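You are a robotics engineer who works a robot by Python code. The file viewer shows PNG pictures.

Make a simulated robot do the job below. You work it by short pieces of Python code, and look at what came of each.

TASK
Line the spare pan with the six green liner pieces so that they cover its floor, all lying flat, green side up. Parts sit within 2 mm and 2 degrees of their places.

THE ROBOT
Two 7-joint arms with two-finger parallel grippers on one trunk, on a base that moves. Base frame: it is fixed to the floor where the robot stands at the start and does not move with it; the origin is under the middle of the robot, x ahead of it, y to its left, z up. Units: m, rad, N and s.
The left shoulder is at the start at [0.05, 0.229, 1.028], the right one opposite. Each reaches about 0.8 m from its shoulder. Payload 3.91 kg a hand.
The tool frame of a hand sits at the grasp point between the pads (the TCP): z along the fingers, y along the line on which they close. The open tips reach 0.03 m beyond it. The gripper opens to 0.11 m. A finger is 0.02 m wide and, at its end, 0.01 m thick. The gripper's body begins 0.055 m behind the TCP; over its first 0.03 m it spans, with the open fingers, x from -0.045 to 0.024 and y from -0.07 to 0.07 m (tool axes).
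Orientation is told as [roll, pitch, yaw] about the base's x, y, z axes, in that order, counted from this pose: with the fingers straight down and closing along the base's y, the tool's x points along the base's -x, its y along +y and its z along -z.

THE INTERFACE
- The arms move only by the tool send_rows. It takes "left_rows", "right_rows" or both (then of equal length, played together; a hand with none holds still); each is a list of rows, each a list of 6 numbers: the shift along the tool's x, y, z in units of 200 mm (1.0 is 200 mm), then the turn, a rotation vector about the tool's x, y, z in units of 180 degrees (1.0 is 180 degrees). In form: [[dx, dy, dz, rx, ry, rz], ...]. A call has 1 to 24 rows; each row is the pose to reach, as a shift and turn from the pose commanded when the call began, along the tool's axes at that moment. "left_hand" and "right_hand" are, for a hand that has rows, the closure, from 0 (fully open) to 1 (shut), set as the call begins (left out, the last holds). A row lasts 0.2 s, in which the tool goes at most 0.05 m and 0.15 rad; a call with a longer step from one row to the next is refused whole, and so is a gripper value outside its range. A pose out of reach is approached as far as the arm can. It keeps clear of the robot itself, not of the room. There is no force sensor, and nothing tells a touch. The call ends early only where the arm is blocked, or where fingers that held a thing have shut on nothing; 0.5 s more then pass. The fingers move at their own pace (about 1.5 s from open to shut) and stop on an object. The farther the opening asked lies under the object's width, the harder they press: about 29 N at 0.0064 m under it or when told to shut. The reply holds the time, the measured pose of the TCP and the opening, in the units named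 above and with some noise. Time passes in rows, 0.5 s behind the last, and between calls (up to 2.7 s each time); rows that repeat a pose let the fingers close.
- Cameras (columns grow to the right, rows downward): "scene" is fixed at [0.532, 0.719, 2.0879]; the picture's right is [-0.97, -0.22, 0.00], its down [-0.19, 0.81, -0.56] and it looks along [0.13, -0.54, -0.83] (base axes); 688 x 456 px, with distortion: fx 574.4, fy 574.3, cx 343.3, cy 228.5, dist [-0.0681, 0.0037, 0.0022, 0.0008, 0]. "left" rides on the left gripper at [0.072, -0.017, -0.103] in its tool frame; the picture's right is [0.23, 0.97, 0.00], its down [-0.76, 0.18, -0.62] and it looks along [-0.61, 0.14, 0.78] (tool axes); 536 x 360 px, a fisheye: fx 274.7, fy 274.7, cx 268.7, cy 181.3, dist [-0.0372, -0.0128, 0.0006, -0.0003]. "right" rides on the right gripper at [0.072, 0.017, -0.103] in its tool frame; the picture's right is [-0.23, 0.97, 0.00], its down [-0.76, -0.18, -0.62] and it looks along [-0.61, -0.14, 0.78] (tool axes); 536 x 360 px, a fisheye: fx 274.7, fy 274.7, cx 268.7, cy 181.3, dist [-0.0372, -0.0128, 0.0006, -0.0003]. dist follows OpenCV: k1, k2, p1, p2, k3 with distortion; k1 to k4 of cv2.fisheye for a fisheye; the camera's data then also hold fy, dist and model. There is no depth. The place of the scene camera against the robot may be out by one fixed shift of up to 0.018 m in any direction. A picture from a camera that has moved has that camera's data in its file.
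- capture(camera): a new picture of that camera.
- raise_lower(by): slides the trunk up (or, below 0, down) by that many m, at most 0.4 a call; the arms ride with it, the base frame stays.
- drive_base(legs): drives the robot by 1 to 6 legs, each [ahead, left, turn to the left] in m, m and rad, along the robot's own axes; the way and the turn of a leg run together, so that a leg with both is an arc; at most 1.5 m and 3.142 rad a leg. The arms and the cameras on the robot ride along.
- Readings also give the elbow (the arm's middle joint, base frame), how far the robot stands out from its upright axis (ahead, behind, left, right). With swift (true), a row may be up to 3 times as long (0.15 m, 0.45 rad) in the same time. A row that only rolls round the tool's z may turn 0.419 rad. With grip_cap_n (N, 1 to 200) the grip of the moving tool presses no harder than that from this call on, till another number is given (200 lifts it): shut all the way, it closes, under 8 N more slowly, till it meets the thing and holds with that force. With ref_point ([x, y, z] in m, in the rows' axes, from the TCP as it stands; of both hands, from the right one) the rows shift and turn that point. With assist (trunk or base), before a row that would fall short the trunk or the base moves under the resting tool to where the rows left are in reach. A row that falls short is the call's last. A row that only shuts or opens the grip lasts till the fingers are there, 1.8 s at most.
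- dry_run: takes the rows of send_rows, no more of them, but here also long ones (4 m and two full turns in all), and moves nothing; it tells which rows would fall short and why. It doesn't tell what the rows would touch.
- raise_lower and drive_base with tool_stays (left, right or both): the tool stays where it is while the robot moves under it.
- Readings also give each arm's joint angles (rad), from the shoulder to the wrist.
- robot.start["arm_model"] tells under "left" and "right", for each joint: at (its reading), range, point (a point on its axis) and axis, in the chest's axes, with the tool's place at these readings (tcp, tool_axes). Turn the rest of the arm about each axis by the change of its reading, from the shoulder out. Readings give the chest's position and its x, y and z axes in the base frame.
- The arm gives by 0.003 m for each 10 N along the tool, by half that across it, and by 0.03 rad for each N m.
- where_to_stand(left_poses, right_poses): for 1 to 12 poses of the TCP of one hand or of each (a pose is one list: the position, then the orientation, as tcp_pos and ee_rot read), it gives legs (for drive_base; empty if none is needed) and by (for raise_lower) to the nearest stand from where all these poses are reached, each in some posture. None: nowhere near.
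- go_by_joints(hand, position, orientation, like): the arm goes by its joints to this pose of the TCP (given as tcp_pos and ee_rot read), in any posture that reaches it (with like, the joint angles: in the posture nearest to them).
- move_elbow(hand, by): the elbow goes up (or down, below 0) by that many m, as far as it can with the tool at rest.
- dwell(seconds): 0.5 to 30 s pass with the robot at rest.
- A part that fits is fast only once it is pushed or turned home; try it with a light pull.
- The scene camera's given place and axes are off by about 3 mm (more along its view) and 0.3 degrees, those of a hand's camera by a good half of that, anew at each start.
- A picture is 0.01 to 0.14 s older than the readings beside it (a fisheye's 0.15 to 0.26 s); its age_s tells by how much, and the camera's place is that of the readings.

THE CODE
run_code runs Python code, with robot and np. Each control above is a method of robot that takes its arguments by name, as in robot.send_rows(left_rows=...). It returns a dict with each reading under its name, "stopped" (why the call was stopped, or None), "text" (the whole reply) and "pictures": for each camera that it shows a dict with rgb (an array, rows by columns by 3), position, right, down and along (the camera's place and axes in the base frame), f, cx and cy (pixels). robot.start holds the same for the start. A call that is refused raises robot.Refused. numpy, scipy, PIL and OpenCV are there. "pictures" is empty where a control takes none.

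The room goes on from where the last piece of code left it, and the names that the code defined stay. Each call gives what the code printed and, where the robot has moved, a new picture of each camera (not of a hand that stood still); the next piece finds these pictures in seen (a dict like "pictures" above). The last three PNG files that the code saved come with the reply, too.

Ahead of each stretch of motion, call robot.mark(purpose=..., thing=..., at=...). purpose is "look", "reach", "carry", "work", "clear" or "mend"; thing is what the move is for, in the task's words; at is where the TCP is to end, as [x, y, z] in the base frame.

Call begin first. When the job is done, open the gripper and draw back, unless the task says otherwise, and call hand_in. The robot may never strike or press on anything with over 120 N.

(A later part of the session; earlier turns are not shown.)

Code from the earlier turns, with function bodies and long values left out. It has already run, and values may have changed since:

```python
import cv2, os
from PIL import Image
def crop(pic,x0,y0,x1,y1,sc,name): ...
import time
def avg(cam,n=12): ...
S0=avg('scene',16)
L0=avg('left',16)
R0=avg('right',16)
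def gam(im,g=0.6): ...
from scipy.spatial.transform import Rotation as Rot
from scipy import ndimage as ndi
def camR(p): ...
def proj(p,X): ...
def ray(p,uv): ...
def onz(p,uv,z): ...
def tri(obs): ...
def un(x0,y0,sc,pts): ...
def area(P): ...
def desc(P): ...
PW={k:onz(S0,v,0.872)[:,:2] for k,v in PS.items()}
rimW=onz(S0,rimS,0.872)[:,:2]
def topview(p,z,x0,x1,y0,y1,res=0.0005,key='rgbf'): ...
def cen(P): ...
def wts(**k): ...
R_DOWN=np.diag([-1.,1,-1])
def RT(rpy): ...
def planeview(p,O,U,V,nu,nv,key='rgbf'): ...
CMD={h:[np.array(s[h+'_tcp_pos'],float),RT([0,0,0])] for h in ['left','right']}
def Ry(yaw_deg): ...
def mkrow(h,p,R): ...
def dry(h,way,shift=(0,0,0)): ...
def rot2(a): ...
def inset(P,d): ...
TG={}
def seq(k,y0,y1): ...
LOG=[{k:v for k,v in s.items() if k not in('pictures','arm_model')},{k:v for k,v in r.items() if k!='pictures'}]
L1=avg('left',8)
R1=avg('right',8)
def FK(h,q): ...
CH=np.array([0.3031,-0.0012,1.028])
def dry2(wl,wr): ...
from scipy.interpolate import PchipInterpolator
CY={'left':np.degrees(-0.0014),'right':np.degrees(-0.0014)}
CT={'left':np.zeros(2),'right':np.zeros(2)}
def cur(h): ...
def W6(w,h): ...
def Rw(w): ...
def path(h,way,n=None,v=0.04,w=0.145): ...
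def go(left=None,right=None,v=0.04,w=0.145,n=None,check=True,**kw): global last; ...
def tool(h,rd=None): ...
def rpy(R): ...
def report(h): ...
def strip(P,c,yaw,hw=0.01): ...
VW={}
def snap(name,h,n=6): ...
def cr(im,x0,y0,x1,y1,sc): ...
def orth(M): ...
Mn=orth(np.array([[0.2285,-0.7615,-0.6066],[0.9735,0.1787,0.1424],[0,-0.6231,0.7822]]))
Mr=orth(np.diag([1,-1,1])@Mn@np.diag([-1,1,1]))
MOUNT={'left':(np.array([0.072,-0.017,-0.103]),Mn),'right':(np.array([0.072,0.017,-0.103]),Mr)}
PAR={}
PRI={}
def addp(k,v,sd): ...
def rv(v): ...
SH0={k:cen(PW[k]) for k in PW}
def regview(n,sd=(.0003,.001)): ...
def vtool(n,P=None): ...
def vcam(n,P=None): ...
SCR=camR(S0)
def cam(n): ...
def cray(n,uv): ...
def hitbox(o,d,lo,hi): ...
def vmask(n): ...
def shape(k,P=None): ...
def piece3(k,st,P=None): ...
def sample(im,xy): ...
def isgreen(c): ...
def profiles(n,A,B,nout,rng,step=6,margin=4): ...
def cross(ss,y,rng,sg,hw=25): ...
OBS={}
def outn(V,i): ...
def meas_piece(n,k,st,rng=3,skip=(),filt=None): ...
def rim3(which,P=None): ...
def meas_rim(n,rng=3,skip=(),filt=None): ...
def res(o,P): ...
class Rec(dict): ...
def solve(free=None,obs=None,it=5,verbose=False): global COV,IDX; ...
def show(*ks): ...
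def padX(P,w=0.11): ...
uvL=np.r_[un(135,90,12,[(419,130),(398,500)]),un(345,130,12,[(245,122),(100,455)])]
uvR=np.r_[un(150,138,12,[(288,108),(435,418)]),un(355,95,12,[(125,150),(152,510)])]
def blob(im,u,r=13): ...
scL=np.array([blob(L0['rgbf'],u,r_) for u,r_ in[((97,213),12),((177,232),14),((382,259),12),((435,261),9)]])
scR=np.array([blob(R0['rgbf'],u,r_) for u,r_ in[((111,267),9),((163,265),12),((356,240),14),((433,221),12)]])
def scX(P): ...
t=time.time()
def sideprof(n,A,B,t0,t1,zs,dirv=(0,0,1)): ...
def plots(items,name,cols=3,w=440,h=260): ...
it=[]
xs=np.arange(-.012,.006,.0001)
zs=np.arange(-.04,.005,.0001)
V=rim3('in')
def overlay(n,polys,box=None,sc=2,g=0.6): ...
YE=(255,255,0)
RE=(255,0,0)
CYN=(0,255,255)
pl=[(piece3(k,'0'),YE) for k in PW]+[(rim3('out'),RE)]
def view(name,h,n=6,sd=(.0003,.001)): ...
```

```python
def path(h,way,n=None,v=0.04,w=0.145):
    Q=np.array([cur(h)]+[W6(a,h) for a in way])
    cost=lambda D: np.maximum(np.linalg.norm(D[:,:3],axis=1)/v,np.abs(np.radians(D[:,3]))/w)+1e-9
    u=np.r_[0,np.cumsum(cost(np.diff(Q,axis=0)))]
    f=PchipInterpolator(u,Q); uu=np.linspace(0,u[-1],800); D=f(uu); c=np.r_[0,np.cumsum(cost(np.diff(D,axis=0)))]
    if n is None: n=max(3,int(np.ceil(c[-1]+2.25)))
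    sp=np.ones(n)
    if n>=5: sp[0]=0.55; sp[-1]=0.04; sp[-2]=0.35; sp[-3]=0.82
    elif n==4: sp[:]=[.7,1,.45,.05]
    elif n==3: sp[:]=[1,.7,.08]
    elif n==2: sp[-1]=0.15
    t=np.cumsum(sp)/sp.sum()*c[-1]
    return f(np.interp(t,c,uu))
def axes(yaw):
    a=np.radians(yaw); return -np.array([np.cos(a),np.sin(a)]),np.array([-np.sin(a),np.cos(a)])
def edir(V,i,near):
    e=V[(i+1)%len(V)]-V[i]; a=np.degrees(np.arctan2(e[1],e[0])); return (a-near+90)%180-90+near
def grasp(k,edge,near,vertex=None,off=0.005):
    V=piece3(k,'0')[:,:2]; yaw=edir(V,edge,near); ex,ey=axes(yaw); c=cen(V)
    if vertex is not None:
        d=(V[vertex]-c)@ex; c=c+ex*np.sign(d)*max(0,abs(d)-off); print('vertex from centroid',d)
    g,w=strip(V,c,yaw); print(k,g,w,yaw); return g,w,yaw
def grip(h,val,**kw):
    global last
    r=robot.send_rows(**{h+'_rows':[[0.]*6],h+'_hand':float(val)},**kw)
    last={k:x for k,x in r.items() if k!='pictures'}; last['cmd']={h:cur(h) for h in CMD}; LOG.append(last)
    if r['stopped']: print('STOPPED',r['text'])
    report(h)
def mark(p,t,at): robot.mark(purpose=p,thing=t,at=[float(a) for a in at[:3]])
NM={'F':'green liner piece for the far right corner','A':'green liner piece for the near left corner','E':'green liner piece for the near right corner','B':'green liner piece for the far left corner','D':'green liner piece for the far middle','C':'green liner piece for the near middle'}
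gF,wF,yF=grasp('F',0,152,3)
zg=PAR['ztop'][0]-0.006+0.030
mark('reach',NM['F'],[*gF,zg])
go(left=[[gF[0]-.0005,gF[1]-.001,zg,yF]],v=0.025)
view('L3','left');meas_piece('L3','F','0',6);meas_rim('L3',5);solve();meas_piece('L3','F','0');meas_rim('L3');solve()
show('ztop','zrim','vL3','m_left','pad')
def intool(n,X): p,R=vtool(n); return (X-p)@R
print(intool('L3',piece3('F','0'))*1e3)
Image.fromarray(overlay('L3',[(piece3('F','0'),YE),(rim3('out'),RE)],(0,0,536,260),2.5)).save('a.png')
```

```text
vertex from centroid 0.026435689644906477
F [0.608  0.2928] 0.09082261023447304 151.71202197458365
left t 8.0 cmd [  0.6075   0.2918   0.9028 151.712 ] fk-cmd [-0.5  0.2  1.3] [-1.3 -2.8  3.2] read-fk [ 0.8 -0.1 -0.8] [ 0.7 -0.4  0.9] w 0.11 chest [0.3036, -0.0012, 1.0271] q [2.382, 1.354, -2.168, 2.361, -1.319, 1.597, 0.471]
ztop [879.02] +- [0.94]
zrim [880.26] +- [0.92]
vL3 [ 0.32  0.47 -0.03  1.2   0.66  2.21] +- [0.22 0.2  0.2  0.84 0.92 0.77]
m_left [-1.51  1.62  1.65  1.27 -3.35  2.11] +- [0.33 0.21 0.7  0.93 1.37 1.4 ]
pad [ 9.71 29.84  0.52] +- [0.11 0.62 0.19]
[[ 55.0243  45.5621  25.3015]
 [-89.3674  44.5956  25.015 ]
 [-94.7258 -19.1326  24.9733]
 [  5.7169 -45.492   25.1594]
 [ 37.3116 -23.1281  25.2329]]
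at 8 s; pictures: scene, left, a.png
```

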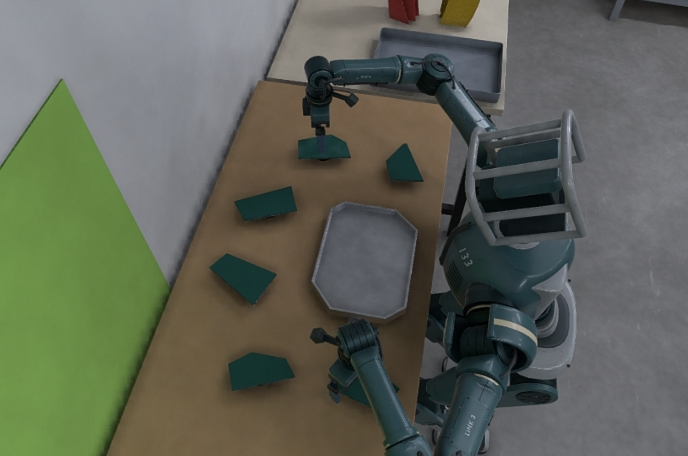

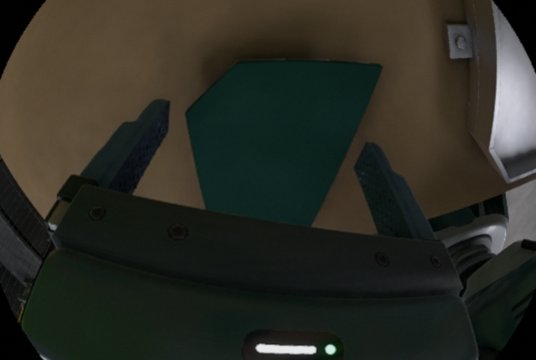

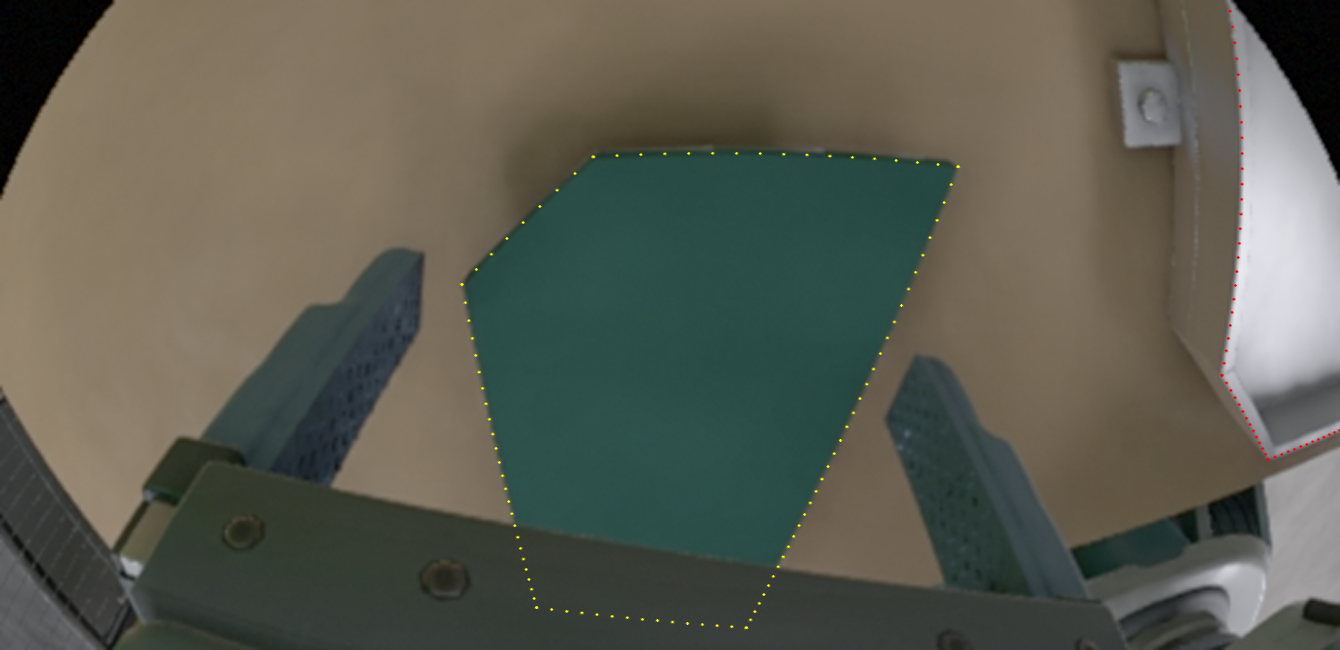

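```python
go(left=[cur('left')+[0,0,-0.0012,-0.3,0,0]],n=1)
grip('left',1.0)
view('L4','left')
addp('zlay',[0.868],.003);addp('gap',[.001,.002],.002)
ANG={'A':-115,'B':71,'C':140.7,'D':-159.7,'E':-41,'F':-75.4}
for k in PW: addp('p'+k+'T',[*cen(TG[k]),np.radians(ANG[k])],[.05,.05,.3])
WALLS={'A':[(0,3),(1,4),(2,5)],'B':[(0,7),(3,5),(4,6)],'C':[(3,3)],'D':[(1,7)],'E':[(0,1),(1,2),(2,3)],'F':[(2,7),(3,0),(4,1)]}
SEAMS=[('B',2,'A',3),('D',3,'A',3),('A',4,'C',0),('B',1,'D',0),('C',1,'F',0),('E',4,'F',0),('C',2,'E',3),('F',1,'D',2),('C',0,'D',2)]
def ends(V,i): return V[[i,(i+1)%len(V)]]
def wallgaps(k,V,P=None):
    I=rim3('in',P); return np.concatenate([-(ends(V,i)-I[j])@outn(I,j) for i,j in WALLS[k]])
def layfn(P):
    V={k:piece3(k,'T',P) for k in PW}; g=P['gap']; o=[wallgaps(k,V[k],P)-g[0] for k in V]
    o+=[(ends(V[a],i)-V[b][j])@outn(V[b],j)-g[1] for a,i,b,j in SEAMS]
    I=rim3('out',P); n=[outn(I,j) for j in(1,3,5,7)]
    return np.r_[np.concatenate(o)/0.00015,[n[i]@n[i+1]/0.0002 for i in range(3)]]
OBS['lay']=dict(t='fn',fn=layfn)
solve(free=['p'+k+'T' for k in PW]+['gap'],obs=['lay']);print(np.round(layfn(PAR)*.15,1))
addp('pFg',[*SH0['F'],0,PAR['ztop'][0],0,0],[.01,.01,.1,.003,.03,.03])
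meas_piece('L4','F','g');meas_rim('L4')
solve(verbose=True);print(np.round(layfn(PAR)*.15,1));show('gap','ztop','zrim','pFg')
print(desc(rim3('in')[:,:2]))
print(intool('L4',piece3('F','g'))*1e3)
Image.fromarray(overlay('L4',[(piece3('F','g'),YE),(rim3('out'),RE)],(100,30,420,250),4)).save('a.png')
```

```text
left t 8.5 cmd [  0.6075   0.2918   0.9016 151.412 ] fk-cmd [-0.4  0.1  1.7] [-1.7 -2.5  0.5] read-fk [ 1.7  0.5 -0.2] [-0.6  0.4 -3.1] w 0.11 chest [0.3036, -0.0012, 1.0271] q [2.379, 1.354, -2.168, 2.361, -1.321, 1.595, 0.463]
left t 9.7 cmd [  0.6075   0.2918   0.9016 151.412 ] fk-cmd [-0.1  0.1  1.7] [-2.3 -2.5  1.2] read-fk [ 1.9  0.5 -0.3] [-0.1  0.4 -3.8] w 0.09 chest [0.3037, -0.0011, 1.0271] q [2.377, 1.354, -2.166, 2.36, -1.321, 1.595, 0.463]
[-0.1  0.   0.2  0.5 -0.1  0.   1.1  1.  -0.7  1.3 -0.8 -0.8 -0.8  0.3 -0.4 -0.1  0.4 -0.5  0.3  0.1  0.2 -0.3 -0.2 -0.4  0.1  0.1 -0.3 -0.1  0.7  0.2 -0.
 -0.4  0.3  0.   0.1 -0.4 -0.2 -0.3  0.1 -0.1  0.5 -0.2 -0.1 -0.  -0.3  0.1 -0.4  0.8 -0.3]
{('L1', 'pad'): (12, 0.9), ('R2', 'pad'): (12, 0.5), ('L0', 'screw'): (12, 0.2), ('R0', 'screw'): (12, 0.2), ('L2', 'F'): (77, 0.6), ('L2', 'rim'): (23, 0.3), ('R2', 'A'): (72, 0.5), ('R2', 'C'): (7, 0.3), ('R2', 'D'): (1, 4.7), ('R2', 'rim'): (9, 1.5), ('L0', 'A'): (3, 0.5), ('L0', 'B'): (7, 0.5), ('L0', 'F'): (27, 0.4), ('L0', 'rim'): (53, 0.4), ('R0', 'B'): (6, 0.5), ('R0', 'F'): (10, 0.4), ('R0', 'rim'): (13, 0.2), ('L1', 'A'): (3, 0.6), ('L1', 'C'): (16, 0.3), ('L1', 'D'): (41, 0.3), ('L1', 'E'): (23, 0.5), ('L1', 'rim'): (30, 0.3), ('R1', 'A'): (10, 0.8), ('R1', 'B'): (33, 0.9), ('R1', 'C'): (9, 0.7), ('R1', 'E'): (12, 0.6), ('R1', 'F'): (2, 0.7), ('R1', 'rim'): (49, 0.6), ('S0', 'A'): (10, 1.0), ('S0', 'B'): (13, 0.4), ('S0', 'C'): (16, 0.3), ('S0', 'D'): (23, 0.5),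 ('S0', 'E'): (21, 0.5), ('S0', 'F'): (24, 0.3), ('S0', 'rim'): (41, 0.4), ('L3', 'F'): (68, 0.5), ('L3', 'rim'): (27, 0.2), 'lay': (49, 0.2), ('L4', 'F'): (55, 0.5), ('L4', 'rim'): (26, 0.2)}
[-0.  -0.   0.   0.  -0.  -0.   0.   0.  -0.   0.  -0.  -0.  -0.   0.   0.   0.   0.  -0.   0.  -0.   0.   0.   0.  -0.   0.   0.  -0.1  0.  -0.  -0.   0.
  0.   0.1 -0.  -0.  -0.   0.  -0.   0.  -0.   0.  -0.   0.   0.  -0.  -0.   0.   0.   0. ]
gap [1.48 1.44] +- [0.38 0.4 ]
ztop [879.42] +- [0.89]
zrim [880.72] +- [0.87]
pFg [583.45 304.73   0.24 879.54 -12.9    4.71] +- [0.3  0.28 2.4  0.91 7.96 5.4 ]
len [ 39.5 130.9  78.8 215.2  53.8 124.9  82.7 215. ] ang [130.1 139.9 139.8 130.2 131.2 138.8 132.5 137.5] dir [-138.4 -178.5  141.3   91.5   42.7    1.5  -46.   -88.5] area -62397
[[ 55.553   44.9498  22.3837]
 [-88.8492  45.2944  22.2818]
 [-94.7626 -18.3893  23.097 ]
 [  5.4498 -45.5814  23.5145]
 [ 37.072  -23.6434  23.2536]]
at 10 s; pictures: scene, left, a.png
```

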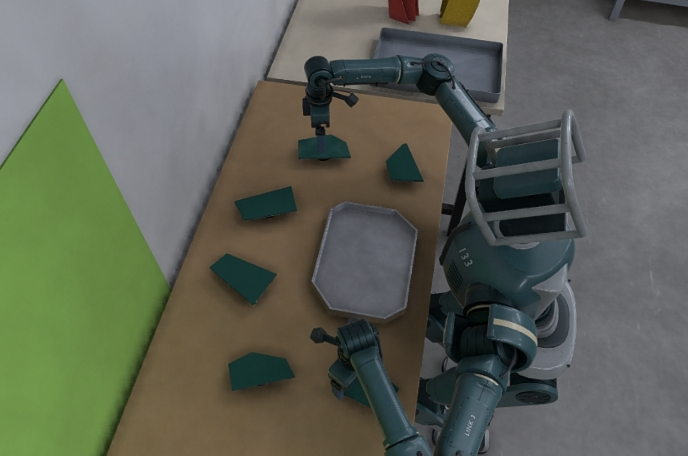

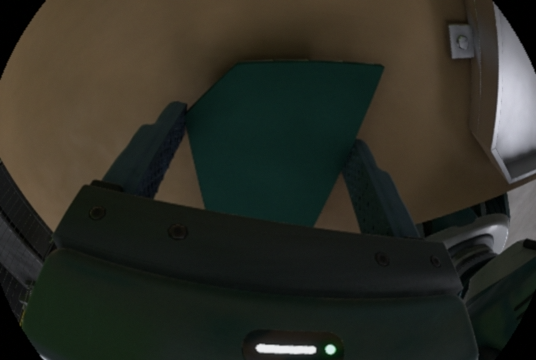

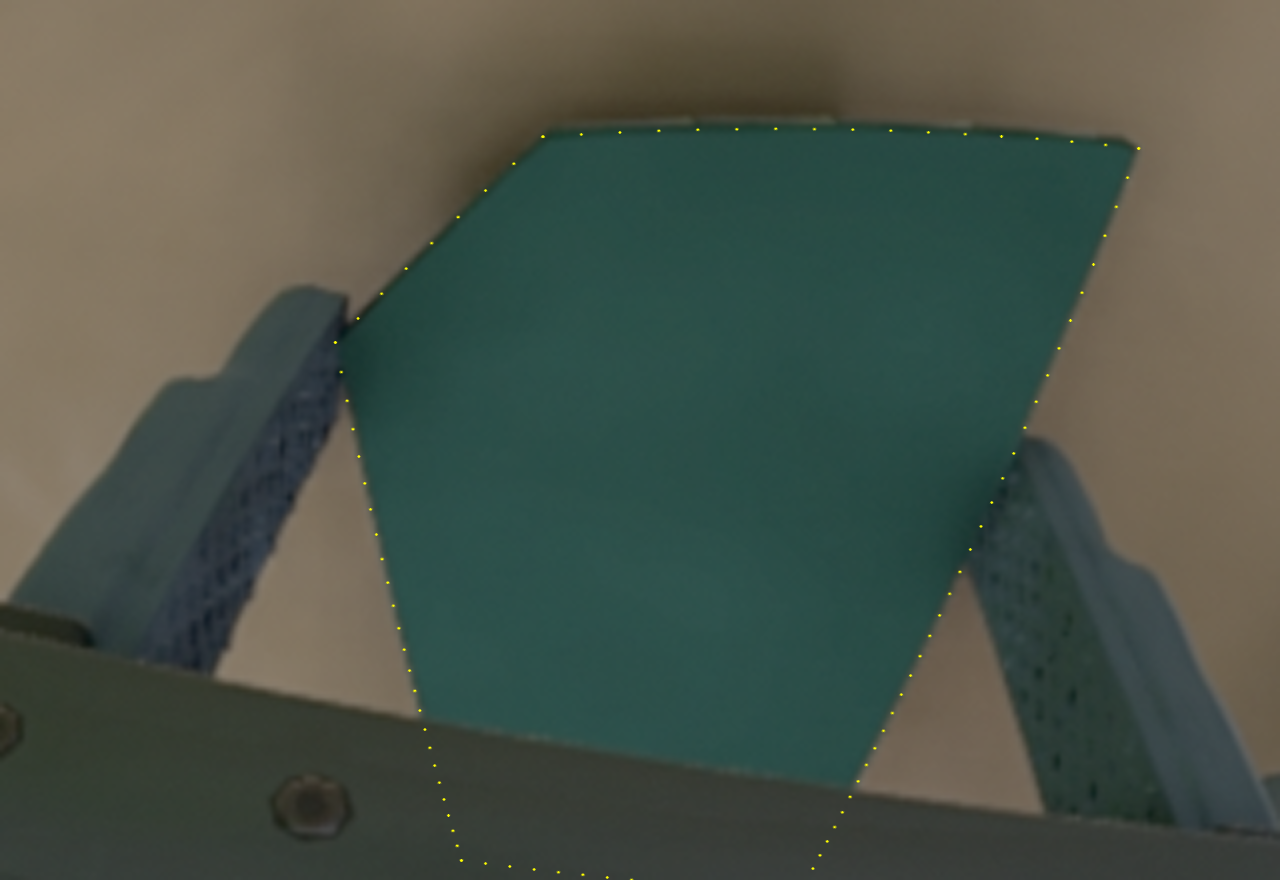

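```python
def tie_on_puck(k):
    OBS['tie',k]=dict(t='fn',fn=lambda P,k=k:(P['p'+k+'g'][3:]-[P['ztop'][0],0,0])/[.0002,.002,.002])
tie_on_puck('F');solve()
HOLD={}
def sethold(k,n,st):
    HOLD[k]=intool(n,piece3(k,st))
def fit2(A,B):
    a,b=A[:,:2]-A[:,:2].mean(0),B[:,:2]-B[:,:2].mean(0); th=np.arctan2((a[:,0]*b[:,1]-a[:,1]*b[:,0]).sum(),(a*b).sum())
    return th,B[:,:2].mean(0)-rot2(th)@A[:,:2].mean(0)
def tcp_for(k,V,near):
    th,t=fit2(HOLD[k]@R_DOWN.T,V); return t,(np.degrees(th)-near+180)%360-180+near
def fingers(p,yaw,w):
    ex,ey=axes(yaw); return [np.array([np.r_[p[:2]+ex*a+ey*sg*(w/2+b),0] for a,b in[(.01,0),(-.01,0),(-.01,.0105),(.01,.0105)]]) for sg in(-1,1)]
def wallclear(X):
    I=rim3('in'); return np.round([(-(X-I[j])@outn(I,j)).min()*1e3 for j in range(8)],1)
def u2(a): return np.array([np.cos(np.radians(a)),np.sin(np.radians(a)),0])
sethold('F','L4','g');print(HOLD['F']*1e3)
SET={'F':piece3('F','T')+0.019*u2(172)}
t,y=tcp_for('F',SET['F'],77);print(t,y,wallclear(SET['F']),wallclear(np.vstack(fingers(t,y,0.095))))
c=cur('left')
mark('carry',NM['F'],[*t,0.893])
go(left=[[c[0]+.001,c[1]-.003,0.922,c[3]-1],[c[0]+.01,c[1]-.04,0.94,c[3]-8],[t[0]-.01,t[1]+.04,0.94,y+7],[*t,0.922,y]],v=0.035)
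view('L5','left')
def held_state(k,st,n,ref,sd=(.001,.01,.01)):
    p,R=vtool(n);V=HOLD[k]@R.T+p;th,t=fit2(shape(k),V)
    addp('p'+k+st,[*t,th,V[:,2].mean(),0,0],[.02,.02,.2,.02,.1,.1])
    def fn(P):
        o=[]
        for n_,s_ in[(n,st),ref]:
            p,R=vtool(n_,P);o.append((piece3(k,s_,P)-p)@R)
        return (o[0]-o[1]).ravel()/sd[0]
    OBS['hold',k,st]=dict(t='fn',fn=fn)
held_state('F','h','L5',('L4','g'))
for rng in(6,2.5):
    meas_piece('L5','F','h',rng);meas_rim('L5',rng);solve()
show('vL5','zrim','gap');print(intool('L5',piece3('F','h'))*1e3);print((piece3('F','h')-SET['F'])*1e3)
Image.fromarray(overlay('L5',[(piece3('F','h'),YE),(rim3('out'),RE),(rim3('in'),CYN)],(0,0,536,280),2.5)).save('a.png')
```

```text
[[ 55.5926  45.245   22.9704]
 [-88.7914  45.4266  22.6004]
 [-94.6264 -18.2796  22.5869]
 [  5.6393 -45.3542  22.8445]
 [ 37.2005 -23.4187  22.9249]]
[ 0.6948 -0.1156] 76.42860615716603 [ 16.    4.6  29.7 100.7 182.7 157.4  87.3  20.2] [  3.1  21.8  65.5 100.2 216.  230.2 137.4   3.9]
STOPPED time: 11.8
left_tcp_pos: [0.6544, 0.0787, 0.9427]
left_ee_rot: [-0.002, -0.004, 1.936]
left_gripper_width: 0.0141
left_joint angles: [2.194, 0.515, -1.887, 2.047, -1.079, 1.358, 0.187]
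left_elbow: [0.5864, 0.3642, 1.185]
right_tcp_pos: [0.8346, -0.3337, 0.9637]
right_ee_rot: [-0.003, 0.003, 0.254]
right_gripper_width: 0.11
right_joint angles: [1.929, 0.843, -1.74, 1.311, -1.368, 1.731, -2.932]
right_elbow: [0.5591, -0.4466, 1.1061]
left joints allow a turn about the tool's z of: [3.316, -3.316]
trunk travel left (down, up): [-0.249, 0.254]
robot x, y, heading: [0.3035, -0.0011, -0.002]
stands out: [0.579, 0.295, 0.429, 0.511]
chest position: [0.3032, -0.0011, 1.0289]
chest axes: [[1.0, -0.0014, 0.0], [0.0014, 1.0, 0.0001], [0.0, -0.0001, 1.0]]
stopped in row 8 (left hand): the held thing left the tool; the commanded pose is now the measured one
Traceback (most recent call last):
  File "code18", line 23, in <module>
    go(left=[[c[0]+.001,c[1]-.003,0.922,c[3]-1],[c[0]+.01,c[1]-.04,0.94,c[3]-8],[t[0]-.01,t[1]+.04,0.94,y+7],[*t,0.922,y]],v=0.035)
    ~~^^^^^^^^^^^^^^^^^^^^^^^^^^^^^^^^^^^^^^^^^^^^^^^^^^^^^^^^^^^^^^^^^^^^^^^^^^^^^^^^^^^^^^^^^^^^^^^^^^^^^^^^^^^^^^^^^^^^^^^^^^^^^
  File "code11", line 34, in go
    if r['stopped']: print('STOPPED',r['text']); raise Exception('stopped')
                                                 ^^^^^^^^^^^^^^^^^^^^^^^^^^
Exception: stopped
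at 12 s; pictures: scene, left
```

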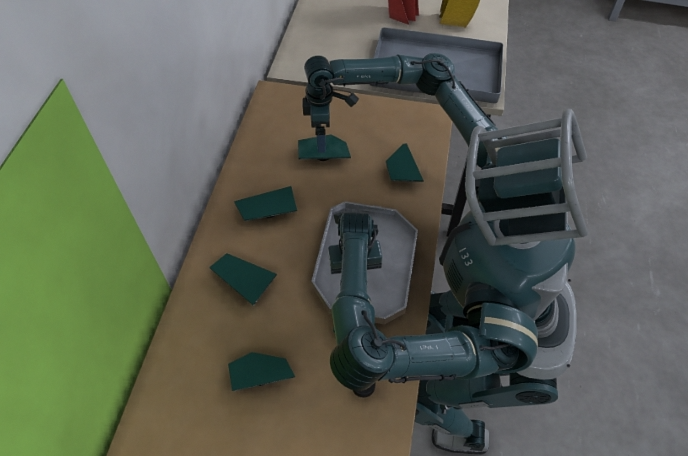

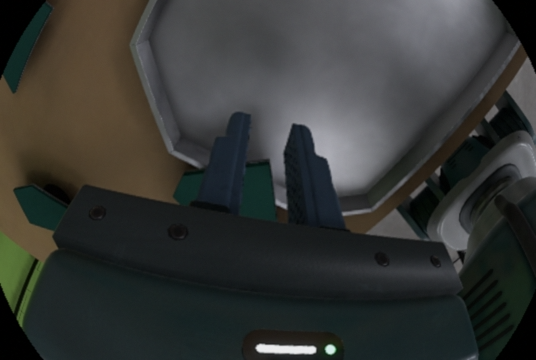

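```python
def resync(h):
    p,R=tool(h);CMD[h]=[p.copy(),R.copy()];y=np.degrees(rpy(R)[2]);CY[h]=(y-CY[h]+180)%360-180+CY[h];CT[h]=Rot.from_matrix(R@Ry(CY[h]).T).as_rotvec()[:2]
resync('left');print(cur('left'))
view('L5','left');S1=avg('scene',6)
crop(gam(VW['L5']['rgbf'],0.5),130,100,400,240,5,'a.png')
crop(gam(S1['rgbf'],0.5),290,280,430,420,7,'b.png')
```

```text
[  0.6537   0.077    0.9408 110.9801   0.0032   0.001 ]
at 12 s; pictures: a.png, b.png
```

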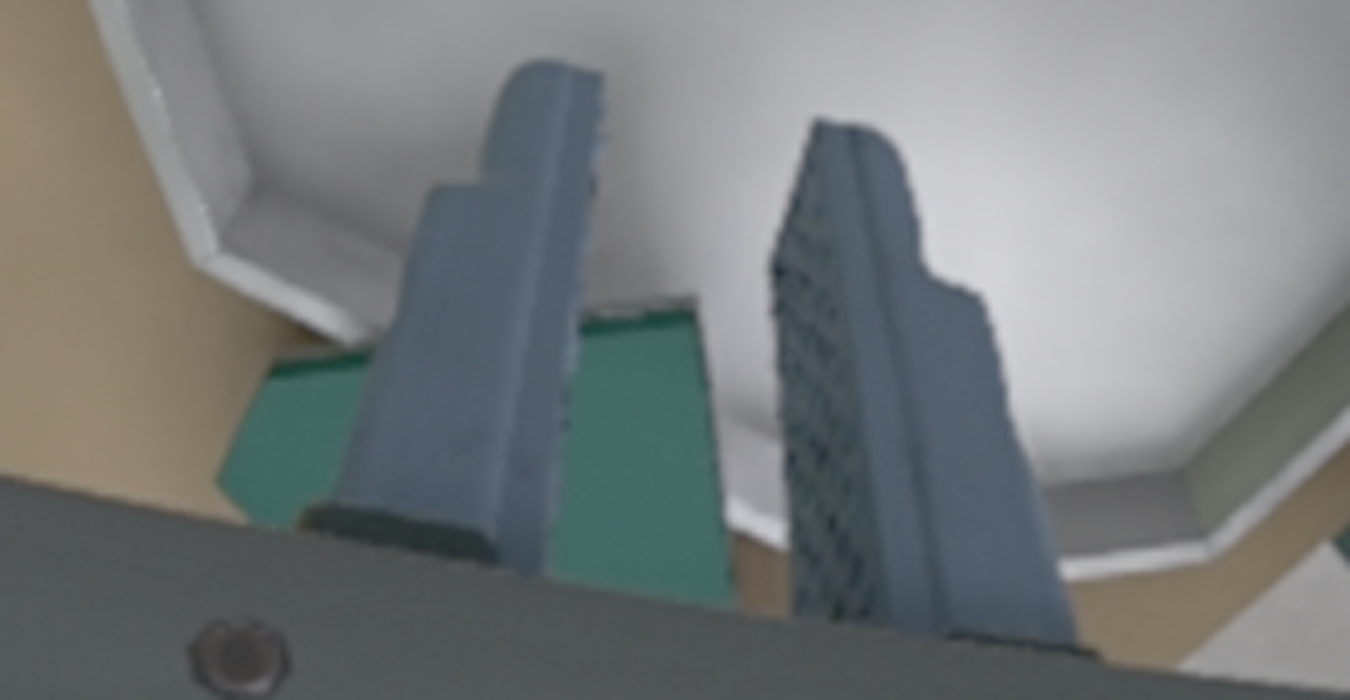

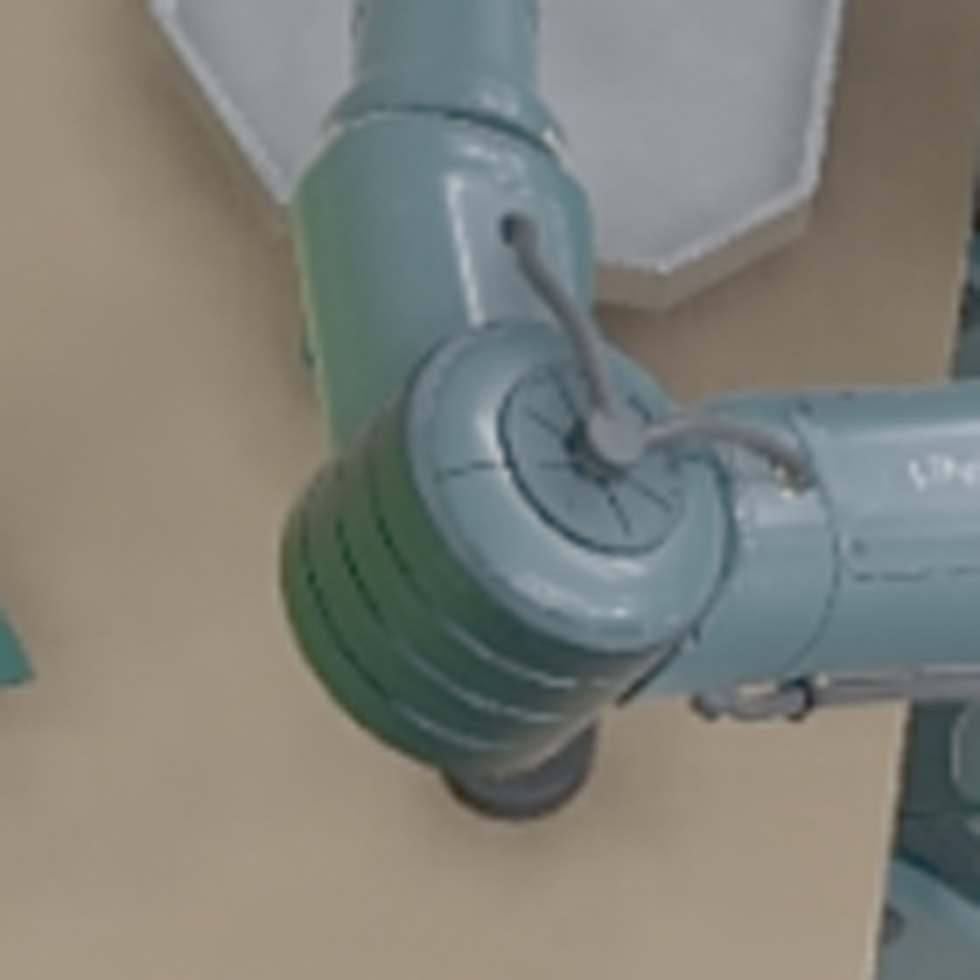

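```python
for rng in(6,2.5):
    meas_rim('L5',rng);solve()
show('vL5','zrim','gap')
q=cam('L5')
uv=un(130,100,5,[(697,326),(218,481),(265,378)])
print(onz(q,uv,0.89))
addp('pFd',[0.63,0.21,np.radians(-20),0.875,-0.25,0],[.1,.1,1,.05,.5,.5])
ZT=0.8472
def fnd(P):
    V=piece3('F','d',P);nz=np.cross(V[2]-V[0],V[1]-V[0]);nz/=np.linalg.norm(nz);O=rim3('out')
    return np.r_[(proj(q,V[[0,3,4]])-uv).ravel()/1.0,((O[[5,6]]-V[0])@nz+0.008)/0.002,((V-0.008*nz)[:,2].min()-ZT)/0.002]
OBS['tmp']=dict(t='fn',fn=fnd);solve(free=['pFd'],obs=['tmp'],it=20);print(fnd(PAR),PAR['pFd']);print(piece3('F','d'));OBS.pop('tmp')
Image.fromarray(overlay('L5',[(piece3('F','d'),YE),(rim3('out'),RE),(rim3('in'),CYN),(rim3('in')-[0,0,.02],CYN)],(0,0,536,280),2.5)).save('a.png')
it=[];V=rim3('in');zs=np.arange(-.03,.005,.0001)
for n,i,t0,t1 in [('L5',6,.1,.9),('L5',4,.1,.7),('L5',3,.6,.95),('L5',5,.8,.95),('L5',7,.02,.1)]:
    it.append(('%s inner%d'%(n,i),zs*1e3,sideprof(n,V[i],V[(i+1)%8],t0,t1,zs)))
V=rim3('out')
for n,i,t0,t1 in [('L5',6,.1,.9),('L5',4,.1,.7),('L5',3,.6,.95),('L4',3,.8,.95)]:
    it.append(('%s wall%d'%(n,i),xs*1e3,sideprof(n,V[i],V[(i+1)%8],t0,t1,xs,outn(V,i))))
V=piece3('F','d');nz=np.cross(V[2]-V[0],V[1]-V[0]);nz/=np.linalg.norm(nz);zs=np.arange(-.012,.004,.0001)
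it.append(('F side',zs*1e3,sideprof('L5',V[4],V[0],.78,.95,zs,nz)))
V=piece3('F','g');it.append(('F side L4',zs*1e3,sideprof('L4',V[4],V[0],.2,.8,zs)))
V=rim3('out');zs=np.arange(-.04,.005,.0001);it.append(('outer L4',zs*1e3,sideprof('L4',V[5],V[6],.05,.3,zs)))
plots(it,'b.png')
```

```text
vL5 [0.19 0.06 0.44 0.57 0.01 0.34] +- [0.23 0.24 0.23 0.89 0.93 0.91]
zrim [880.58] +- [0.84]
gap [1.2  1.36] +- [0.36 0.39]
[[0.6331 0.1067 0.89  ]
 [0.6791 0.1733 0.89  ]
 [0.6804 0.1494 0.89  ]]
[ 0.1526 -0.038   0.0976  0.0667 -0.2924  0.0558 -0.1244  0.2517 -0.1308] [ 0.6205  0.1867 -0.3945  0.8746 -0.3131 -0.0021]
[[0.6382 0.0989 0.903 ]
 [0.5472 0.2058 0.8682]
 [0.5932 0.2483 0.8545]
 [0.6774 0.1902 0.8736]
 [0.6802 0.1536 0.8854]]
at 12 s; pictures: a.png, b.png
```

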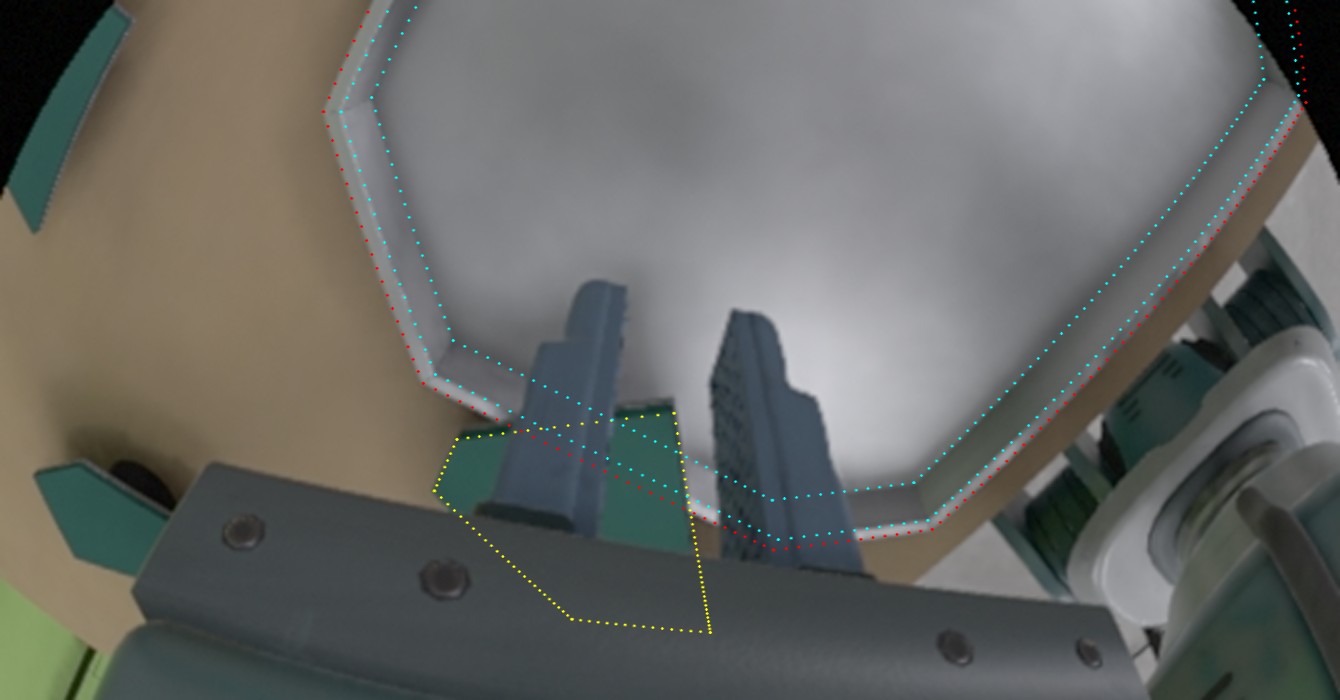

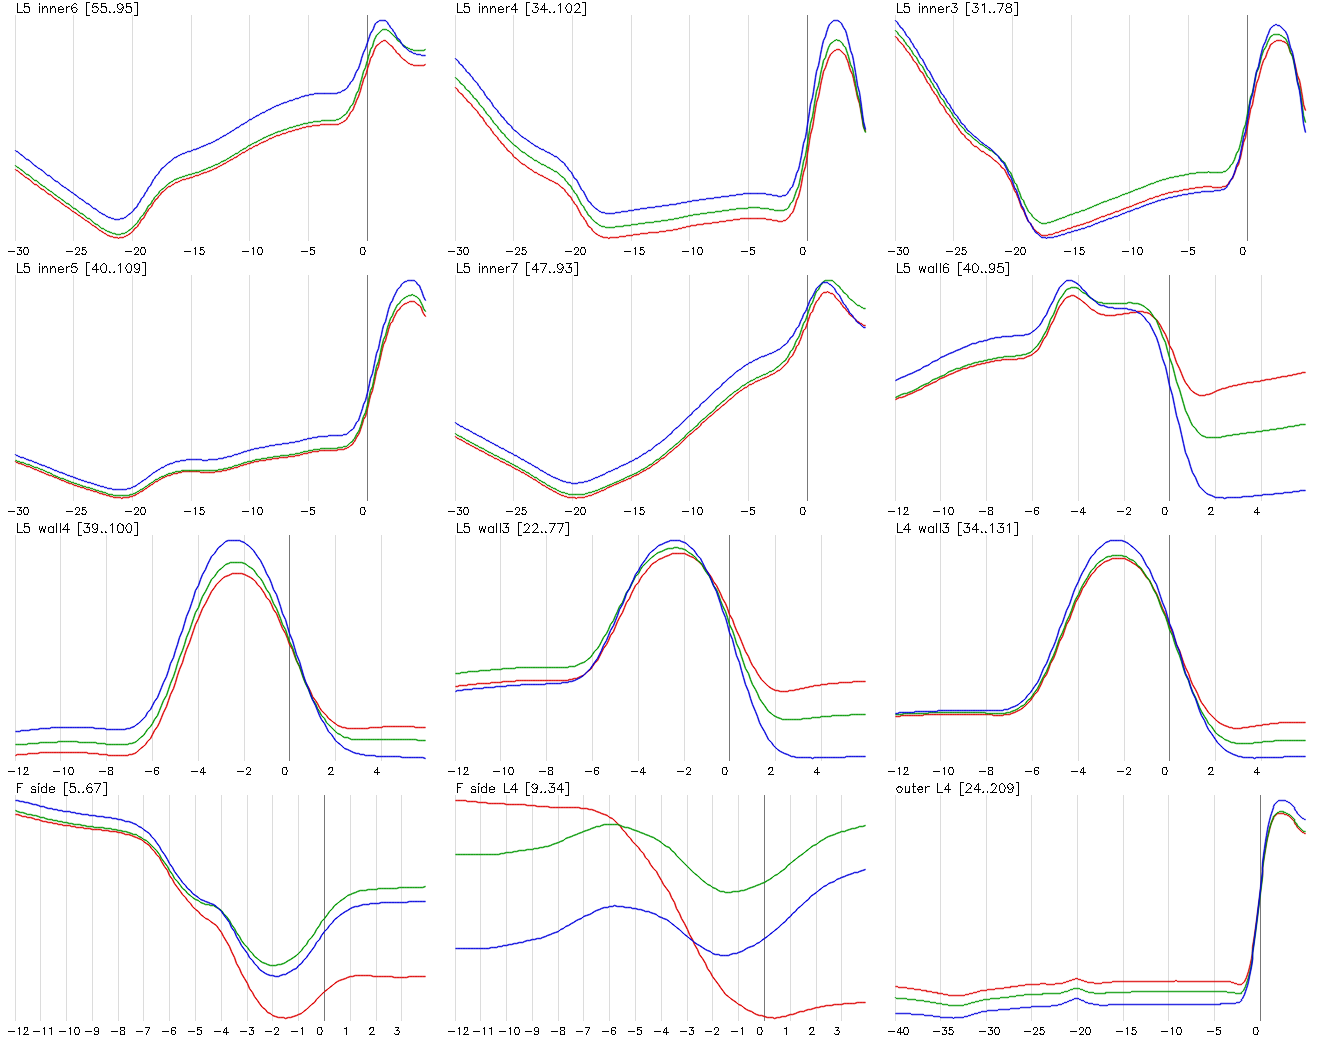

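```python
PRI['tg']=(np.array([0.003]),np.array([0.0002]));solve();show('ztop','zrim','gap','pad');print(intool('L4',piece3('F','g'))*1e3)
def grasp3(k,st,e1,e2,near,depth,cx=0.0095,mix=0.5):
    S=shape(k); q=PAR['p'+k+st] if st!='0' else np.r_[SH0[k],0,PAR['ztop'][0],0,0]
    n0=near-np.degrees(q[2]); y0=edir(S,e1,n0)*(1-mix)+edir(S,e2,n0)*mix; ex,ey=axes(y0); c=cen(S)
    sg=np.sign(strip(S,c+ex*.002,y0,.001)[1]-strip(S,c-ex*.002,y0,.001)[1])
    g,w=strip(S,c-sg*cx*ex,y0); R=rv([q[4],q[5],0])@rv([0,0,q[2]])
    p=R@np.r_[g,0.030-depth]+[q[0],q[1],q[3]]
    return np.r_[p,y0+np.degrees(q[2]),q[4],q[5]],w,R[:,2]
G,w,nz=grasp3('F','d',0,2,130,0.012);print(G,w,nz)
H=G.copy();H[:3]+=nz*0.05
c=cur('left');M=(c+H)/2;M[2]=0.958
print(np.round(path('left',[M,H],v=0.025),3))
mark('mend',NM['F'],H)
go(left=[M,H],v=0.025,left_hand=0.12)
view('L6','left')
for rng in(10,5,2.5):
    meas_piece('L6','F','d',rng);meas_rim('L6',min(rng,5),filt=lambda x,i:not(i==5 and .585<x[0]<.69));solve()
meas_piece('L5','F','d',2.5);solve();show('pFd','vL6');print(piece3('F','d'))
Image.fromarray(overlay('L6',[(piece3('F','d'),YE),(rim3('out'),RE)],(0,0,536,280),2.5)).save('a.png')
```

```text
ztop [879.36] +- [0.86]
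zrim [880.58] +- [0.84]
gap [1.13 1.37] +- [0.36 0.39]
pad [ 9.74 29.94  0.67] +- [0.1  0.61 0.17]
[[ 55.8308  45.2945  23.0246]
 [-88.9413  45.4791  22.7415]
 [-94.8077 -18.3999  22.7723]
 [  5.7176 -45.533   22.9869]
 [ 37.4121 -23.4995  23.0342]]
[  0.6242   0.2141   0.8925 139.1158  -0.25     0.    ] 0.08298428333223715 [0.     0.2474 0.9689]
[[  0.651   0.089   0.946 113.163  -0.016   0.001]
 [  0.647   0.11    0.953 117.26   -0.053   0.001]
 [  0.643   0.133   0.957 121.485  -0.091   0.001]
 [  0.638   0.156   0.958 125.775  -0.13    0.   ]
 [  0.634   0.178   0.956 130.052  -0.168   0.   ]
 [  0.629   0.201   0.951 134.242  -0.206   0.   ]
 [  0.626   0.218   0.945 137.572  -0.236   0.   ]
 [  0.624   0.226   0.941 138.959  -0.249   0.   ]
 [  0.624   0.227   0.941 139.116  -0.25   -0.   ]]
left t 14.2 cmd [  0.6242   0.2265   0.941  139.1158] fk-cmd [-0.2 -0.1 -0.9] [-0.1 -3.2 -6.2] read-fk [2.1 1.2 2.8] [ 1.4 -1.   1.2] w 0.0964 chest [0.3033, -0.0011, 1.0288] q [2.297, 1.243, -1.997, 2.283, -1.096, 1.419, 0.276]
pFd [ 633.33  208.88 -410.27  876.44 -256.48   -8.3 ] +- [ 57.67  75.58  67.23  31.41 457.03 464.21]
vL6 [-0.07  0.15  0.01  0.13  0.11 -0.09] +- [0.24 0.22 0.25 0.89 0.96 0.9 ]
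[[0.6495 0.1193 0.9001]
 [0.5603 0.2294 0.8705]
 [0.607  0.2719 0.8597]
 [0.6903 0.2116 0.8762]
 [0.6924 0.1743 0.886 ]]
at 14 s; pictures: scene, left, a.png
```

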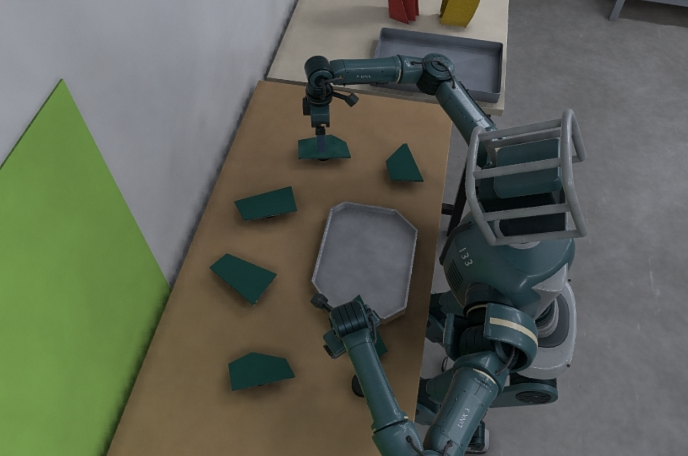

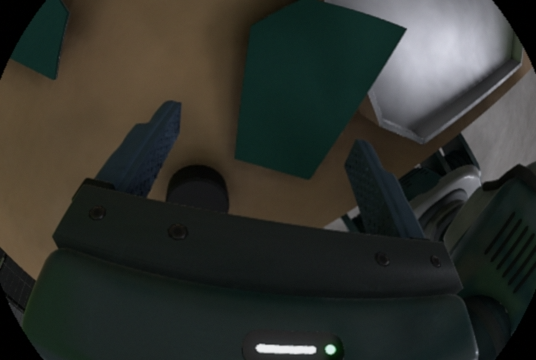

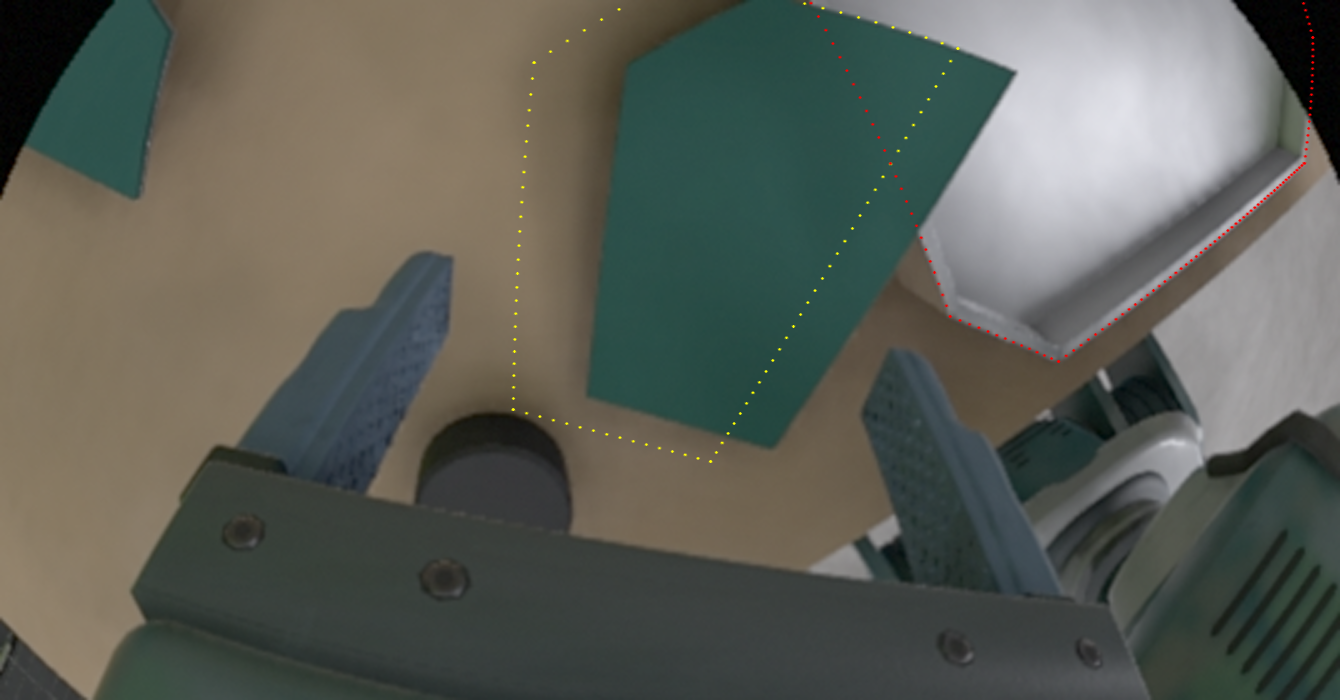

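```python
addp('pFd',[0.6205,0.1867,-0.3945,0.8735,-0.3131,-0.002],[.05,.05,.5,.05,.5,.5]);OBS.pop(('L5','F'),None)
for rng in(10,5,2.5):
    meas_piece('L6','F','d',rng);solve()
meas_piece('L5','F','d',2.5);solve(verbose=False);show('pFd','vL6');V=piece3('F','d');print(V)
print([np.sqrt(np.mean(res(OBS[n,'F'],PAR)**2)) for n in('L5','L6')])
nz=np.cross(V[2]-V[0],V[1]-V[0]);nz/=np.linalg.norm(nz);print('rim below top',(rim3('out')[[5,6]]-V[0])@nz*1e3)
def tipcloud(G,w):
    R=Rw(G);return np.array([G[:3]+R@[a,sg*(w/2+b),z] for a in(-.01,.01) for sg in(-1,1) for b in(0,.005,.0105) for z in np.linspace(0.01,.03,21)])
def rimclear(X):
    O=rim3('out');d=np.max([(X-O[j])@outn(O,j) for j in range(8)],0);dz=X[:,2]-O[0,2]
    return np.where((d>0)&(dz>0),np.hypot(d,dz),np.maximum(d,dz)).min()*1e3,(X[:,2].min()-ZT)*1e3
for mix in(0.5,0.75,1):
    for depth in(.008,.010,.012):
        for cx in(.0095,.012):
            G,w,nz=grasp3('F','d',0,2,130,depth,cx,mix);print(mix,depth,cx,round(w,4),np.round(rimclear(tipcloud(G,w+.008)),1),np.round(rimclear(tipcloud(G,w)),1))
Image.fromarray(overlay('L6',[(piece3('F','d'),YE),(rim3('out'),RE)],(100,0,536,240),3)).save('a.png')
```

```text
pFd [ 620.94  189.81 -411.69  872.38 -282.94   -6.25] +- [0.31 0.33 2.17 0.86 4.63 4.69]
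vL6 [ 0.25  0.27  0.26 -0.11  0.05 -0.15] +- [0.21 0.22 0.23 0.88 0.96 0.89]
[[0.637  0.1008 0.8984]
 [0.5478 0.2102 0.866 ]
 [0.5946 0.2524 0.854 ]
 [0.6779 0.1924 0.872 ]
 [0.6799 0.1555 0.8827]]
[np.float64(0.506114411589491), np.float64(0.432671450066861)]
rim below top [-5.2167 -5.069 ]
0.5 0.008 0.0095 0.083 [1.3 4.5] [4.  5.3]
0.5 0.008 0.012 0.0823 [3.3 4.1] [5.9 4.9]
0.5 0.01 0.0095 0.083 [0.8 2.6] [3.4 3.4]
0.5 0.01 0.012 0.0823 [2.7 2.2] [5.4 3. ]
0.5 0.012 0.0095 0.083 [0.2 0.7] [2.9 1.5]
0.5 0.012 0.012 0.0823 [2.1 0.3] [4.8 1. ]
0.75 0.008 0.0095 0.0832 [-1.3  4.1] [1.5 5. ]
0.75 0.008 0.012 0.0825 [0.6 3.7] [3.5 4.5]
0.75 0.01 0.0095 0.0832 [-1.9  2.2] [0.9 3. ]
0.75 0.01 0.012 0.0825 [0.1 1.8] [2.9 2.6]
0.75 0.012 0.0095 0.0832 [-2.5  0.3] [0.4 1.1]
0.75 0.012 0.012 0.0825 [-0.5 -0.1] [2.4 0.7]
1 0.008 0.0095 0.0837 [-1.8  3.7] [-1.   4.6]
1 0.008 0.012 0.083 [-2.   3.3] [1.  4.2]
1 0.01 0.0095 0.0837 [-3.7  1.8] [-1.6  2.7]
1 0.01 0.012 0.083 [-2.6  1.4] [0.4 2.3]
1 0.012 0.0095 0.0837 [-5.1 -0.1] [-2.1  0.8]
1 0.012 0.012 0.083 [-3.1 -0.5] [-0.1  0.3]
at 14 s; pictures: a.png
```

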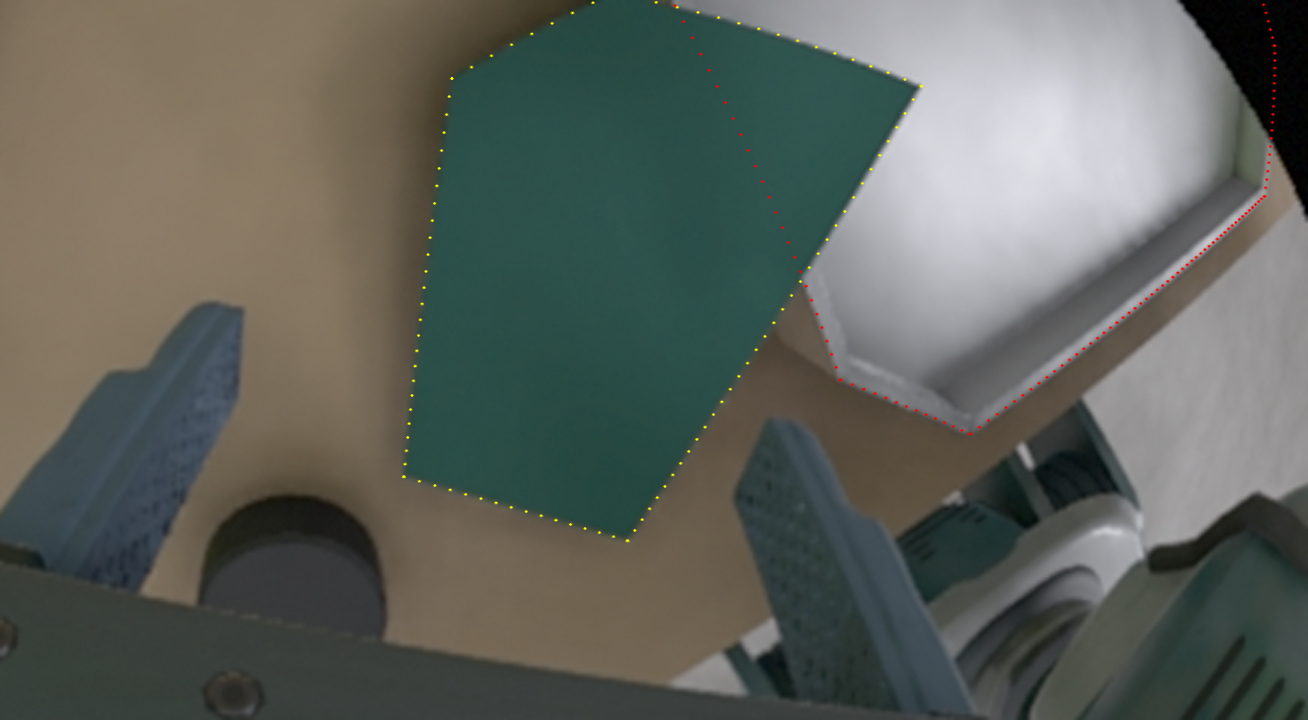

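```python
G,w,nz=grasp3('F','d',0,2,130,0.010,0.010,0.35);print(G,w,rimclear(tipcloud(G,w+.008)))
A_=G.copy();A_[:3]+=nz*0.028
B_=G.copy();B_[:3]+=nz*0.016
mark('mend',NM['F'],G)
go(left=[A_,B_,G],v=0.012,left_hand=float(1-(w+0.008)/0.11))
view('L7','left')
for rng in(5,2.5):
    meas_piece('L7','F','d',rng);meas_rim('L7',rng,filt=lambda x,i:not(i==5 and .585<x[0]<.69));solve()
show('vL7');X=intool('L7',piece3('F','d'));print(X*1e3,cen(X[:,:2])*1e3,strip(X[:,:2],np.zeros(2),0))
Image.fromarray(overlay('L7',[(piece3('F','d'),YE),(rim3('out'),RE)],(100,0,536,240),3)).save('a.png')
```

```text
[  0.6151   0.1961   0.8914 133.3036  -0.2829  -0.0062] 0.08296685037471282 (np.float64(2.7441430616684706), np.float64(2.803709118591291))
left t 16.0 cmd [  0.6151   0.1961   0.8914 133.3036] fk-cmd [-0.  -1.1 -0.8] [-3.5  3.7  1.5] read-fk [1.1 0.8 0.6] [ 1.   0.2 -0.3] w 0.0904 chest [0.3033, -0.0011, 1.0288] q [2.161, 1.197, -2.032, 2.374, -1.232, 1.232, 0.281]
vL7 [ 0.09  0.27  0.83 -0.37  1.   -0.42] +- [0.16 0.18 0.18 0.82 0.86 0.81]
[[ 81.8778  47.8912  20.334 ]
 [-62.3096  34.4823  20.565 ]
 [-62.2519 -29.6639  20.6258]
 [ 40.552  -47.3185  20.487 ]
 [ 69.9933 -22.6976  20.4191]] [8.9964 2.1974] (array([ 0.    , -0.0004]), np.float64(0.08326583056327302))
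at 16 s; pictures: scene, left, a.png
```

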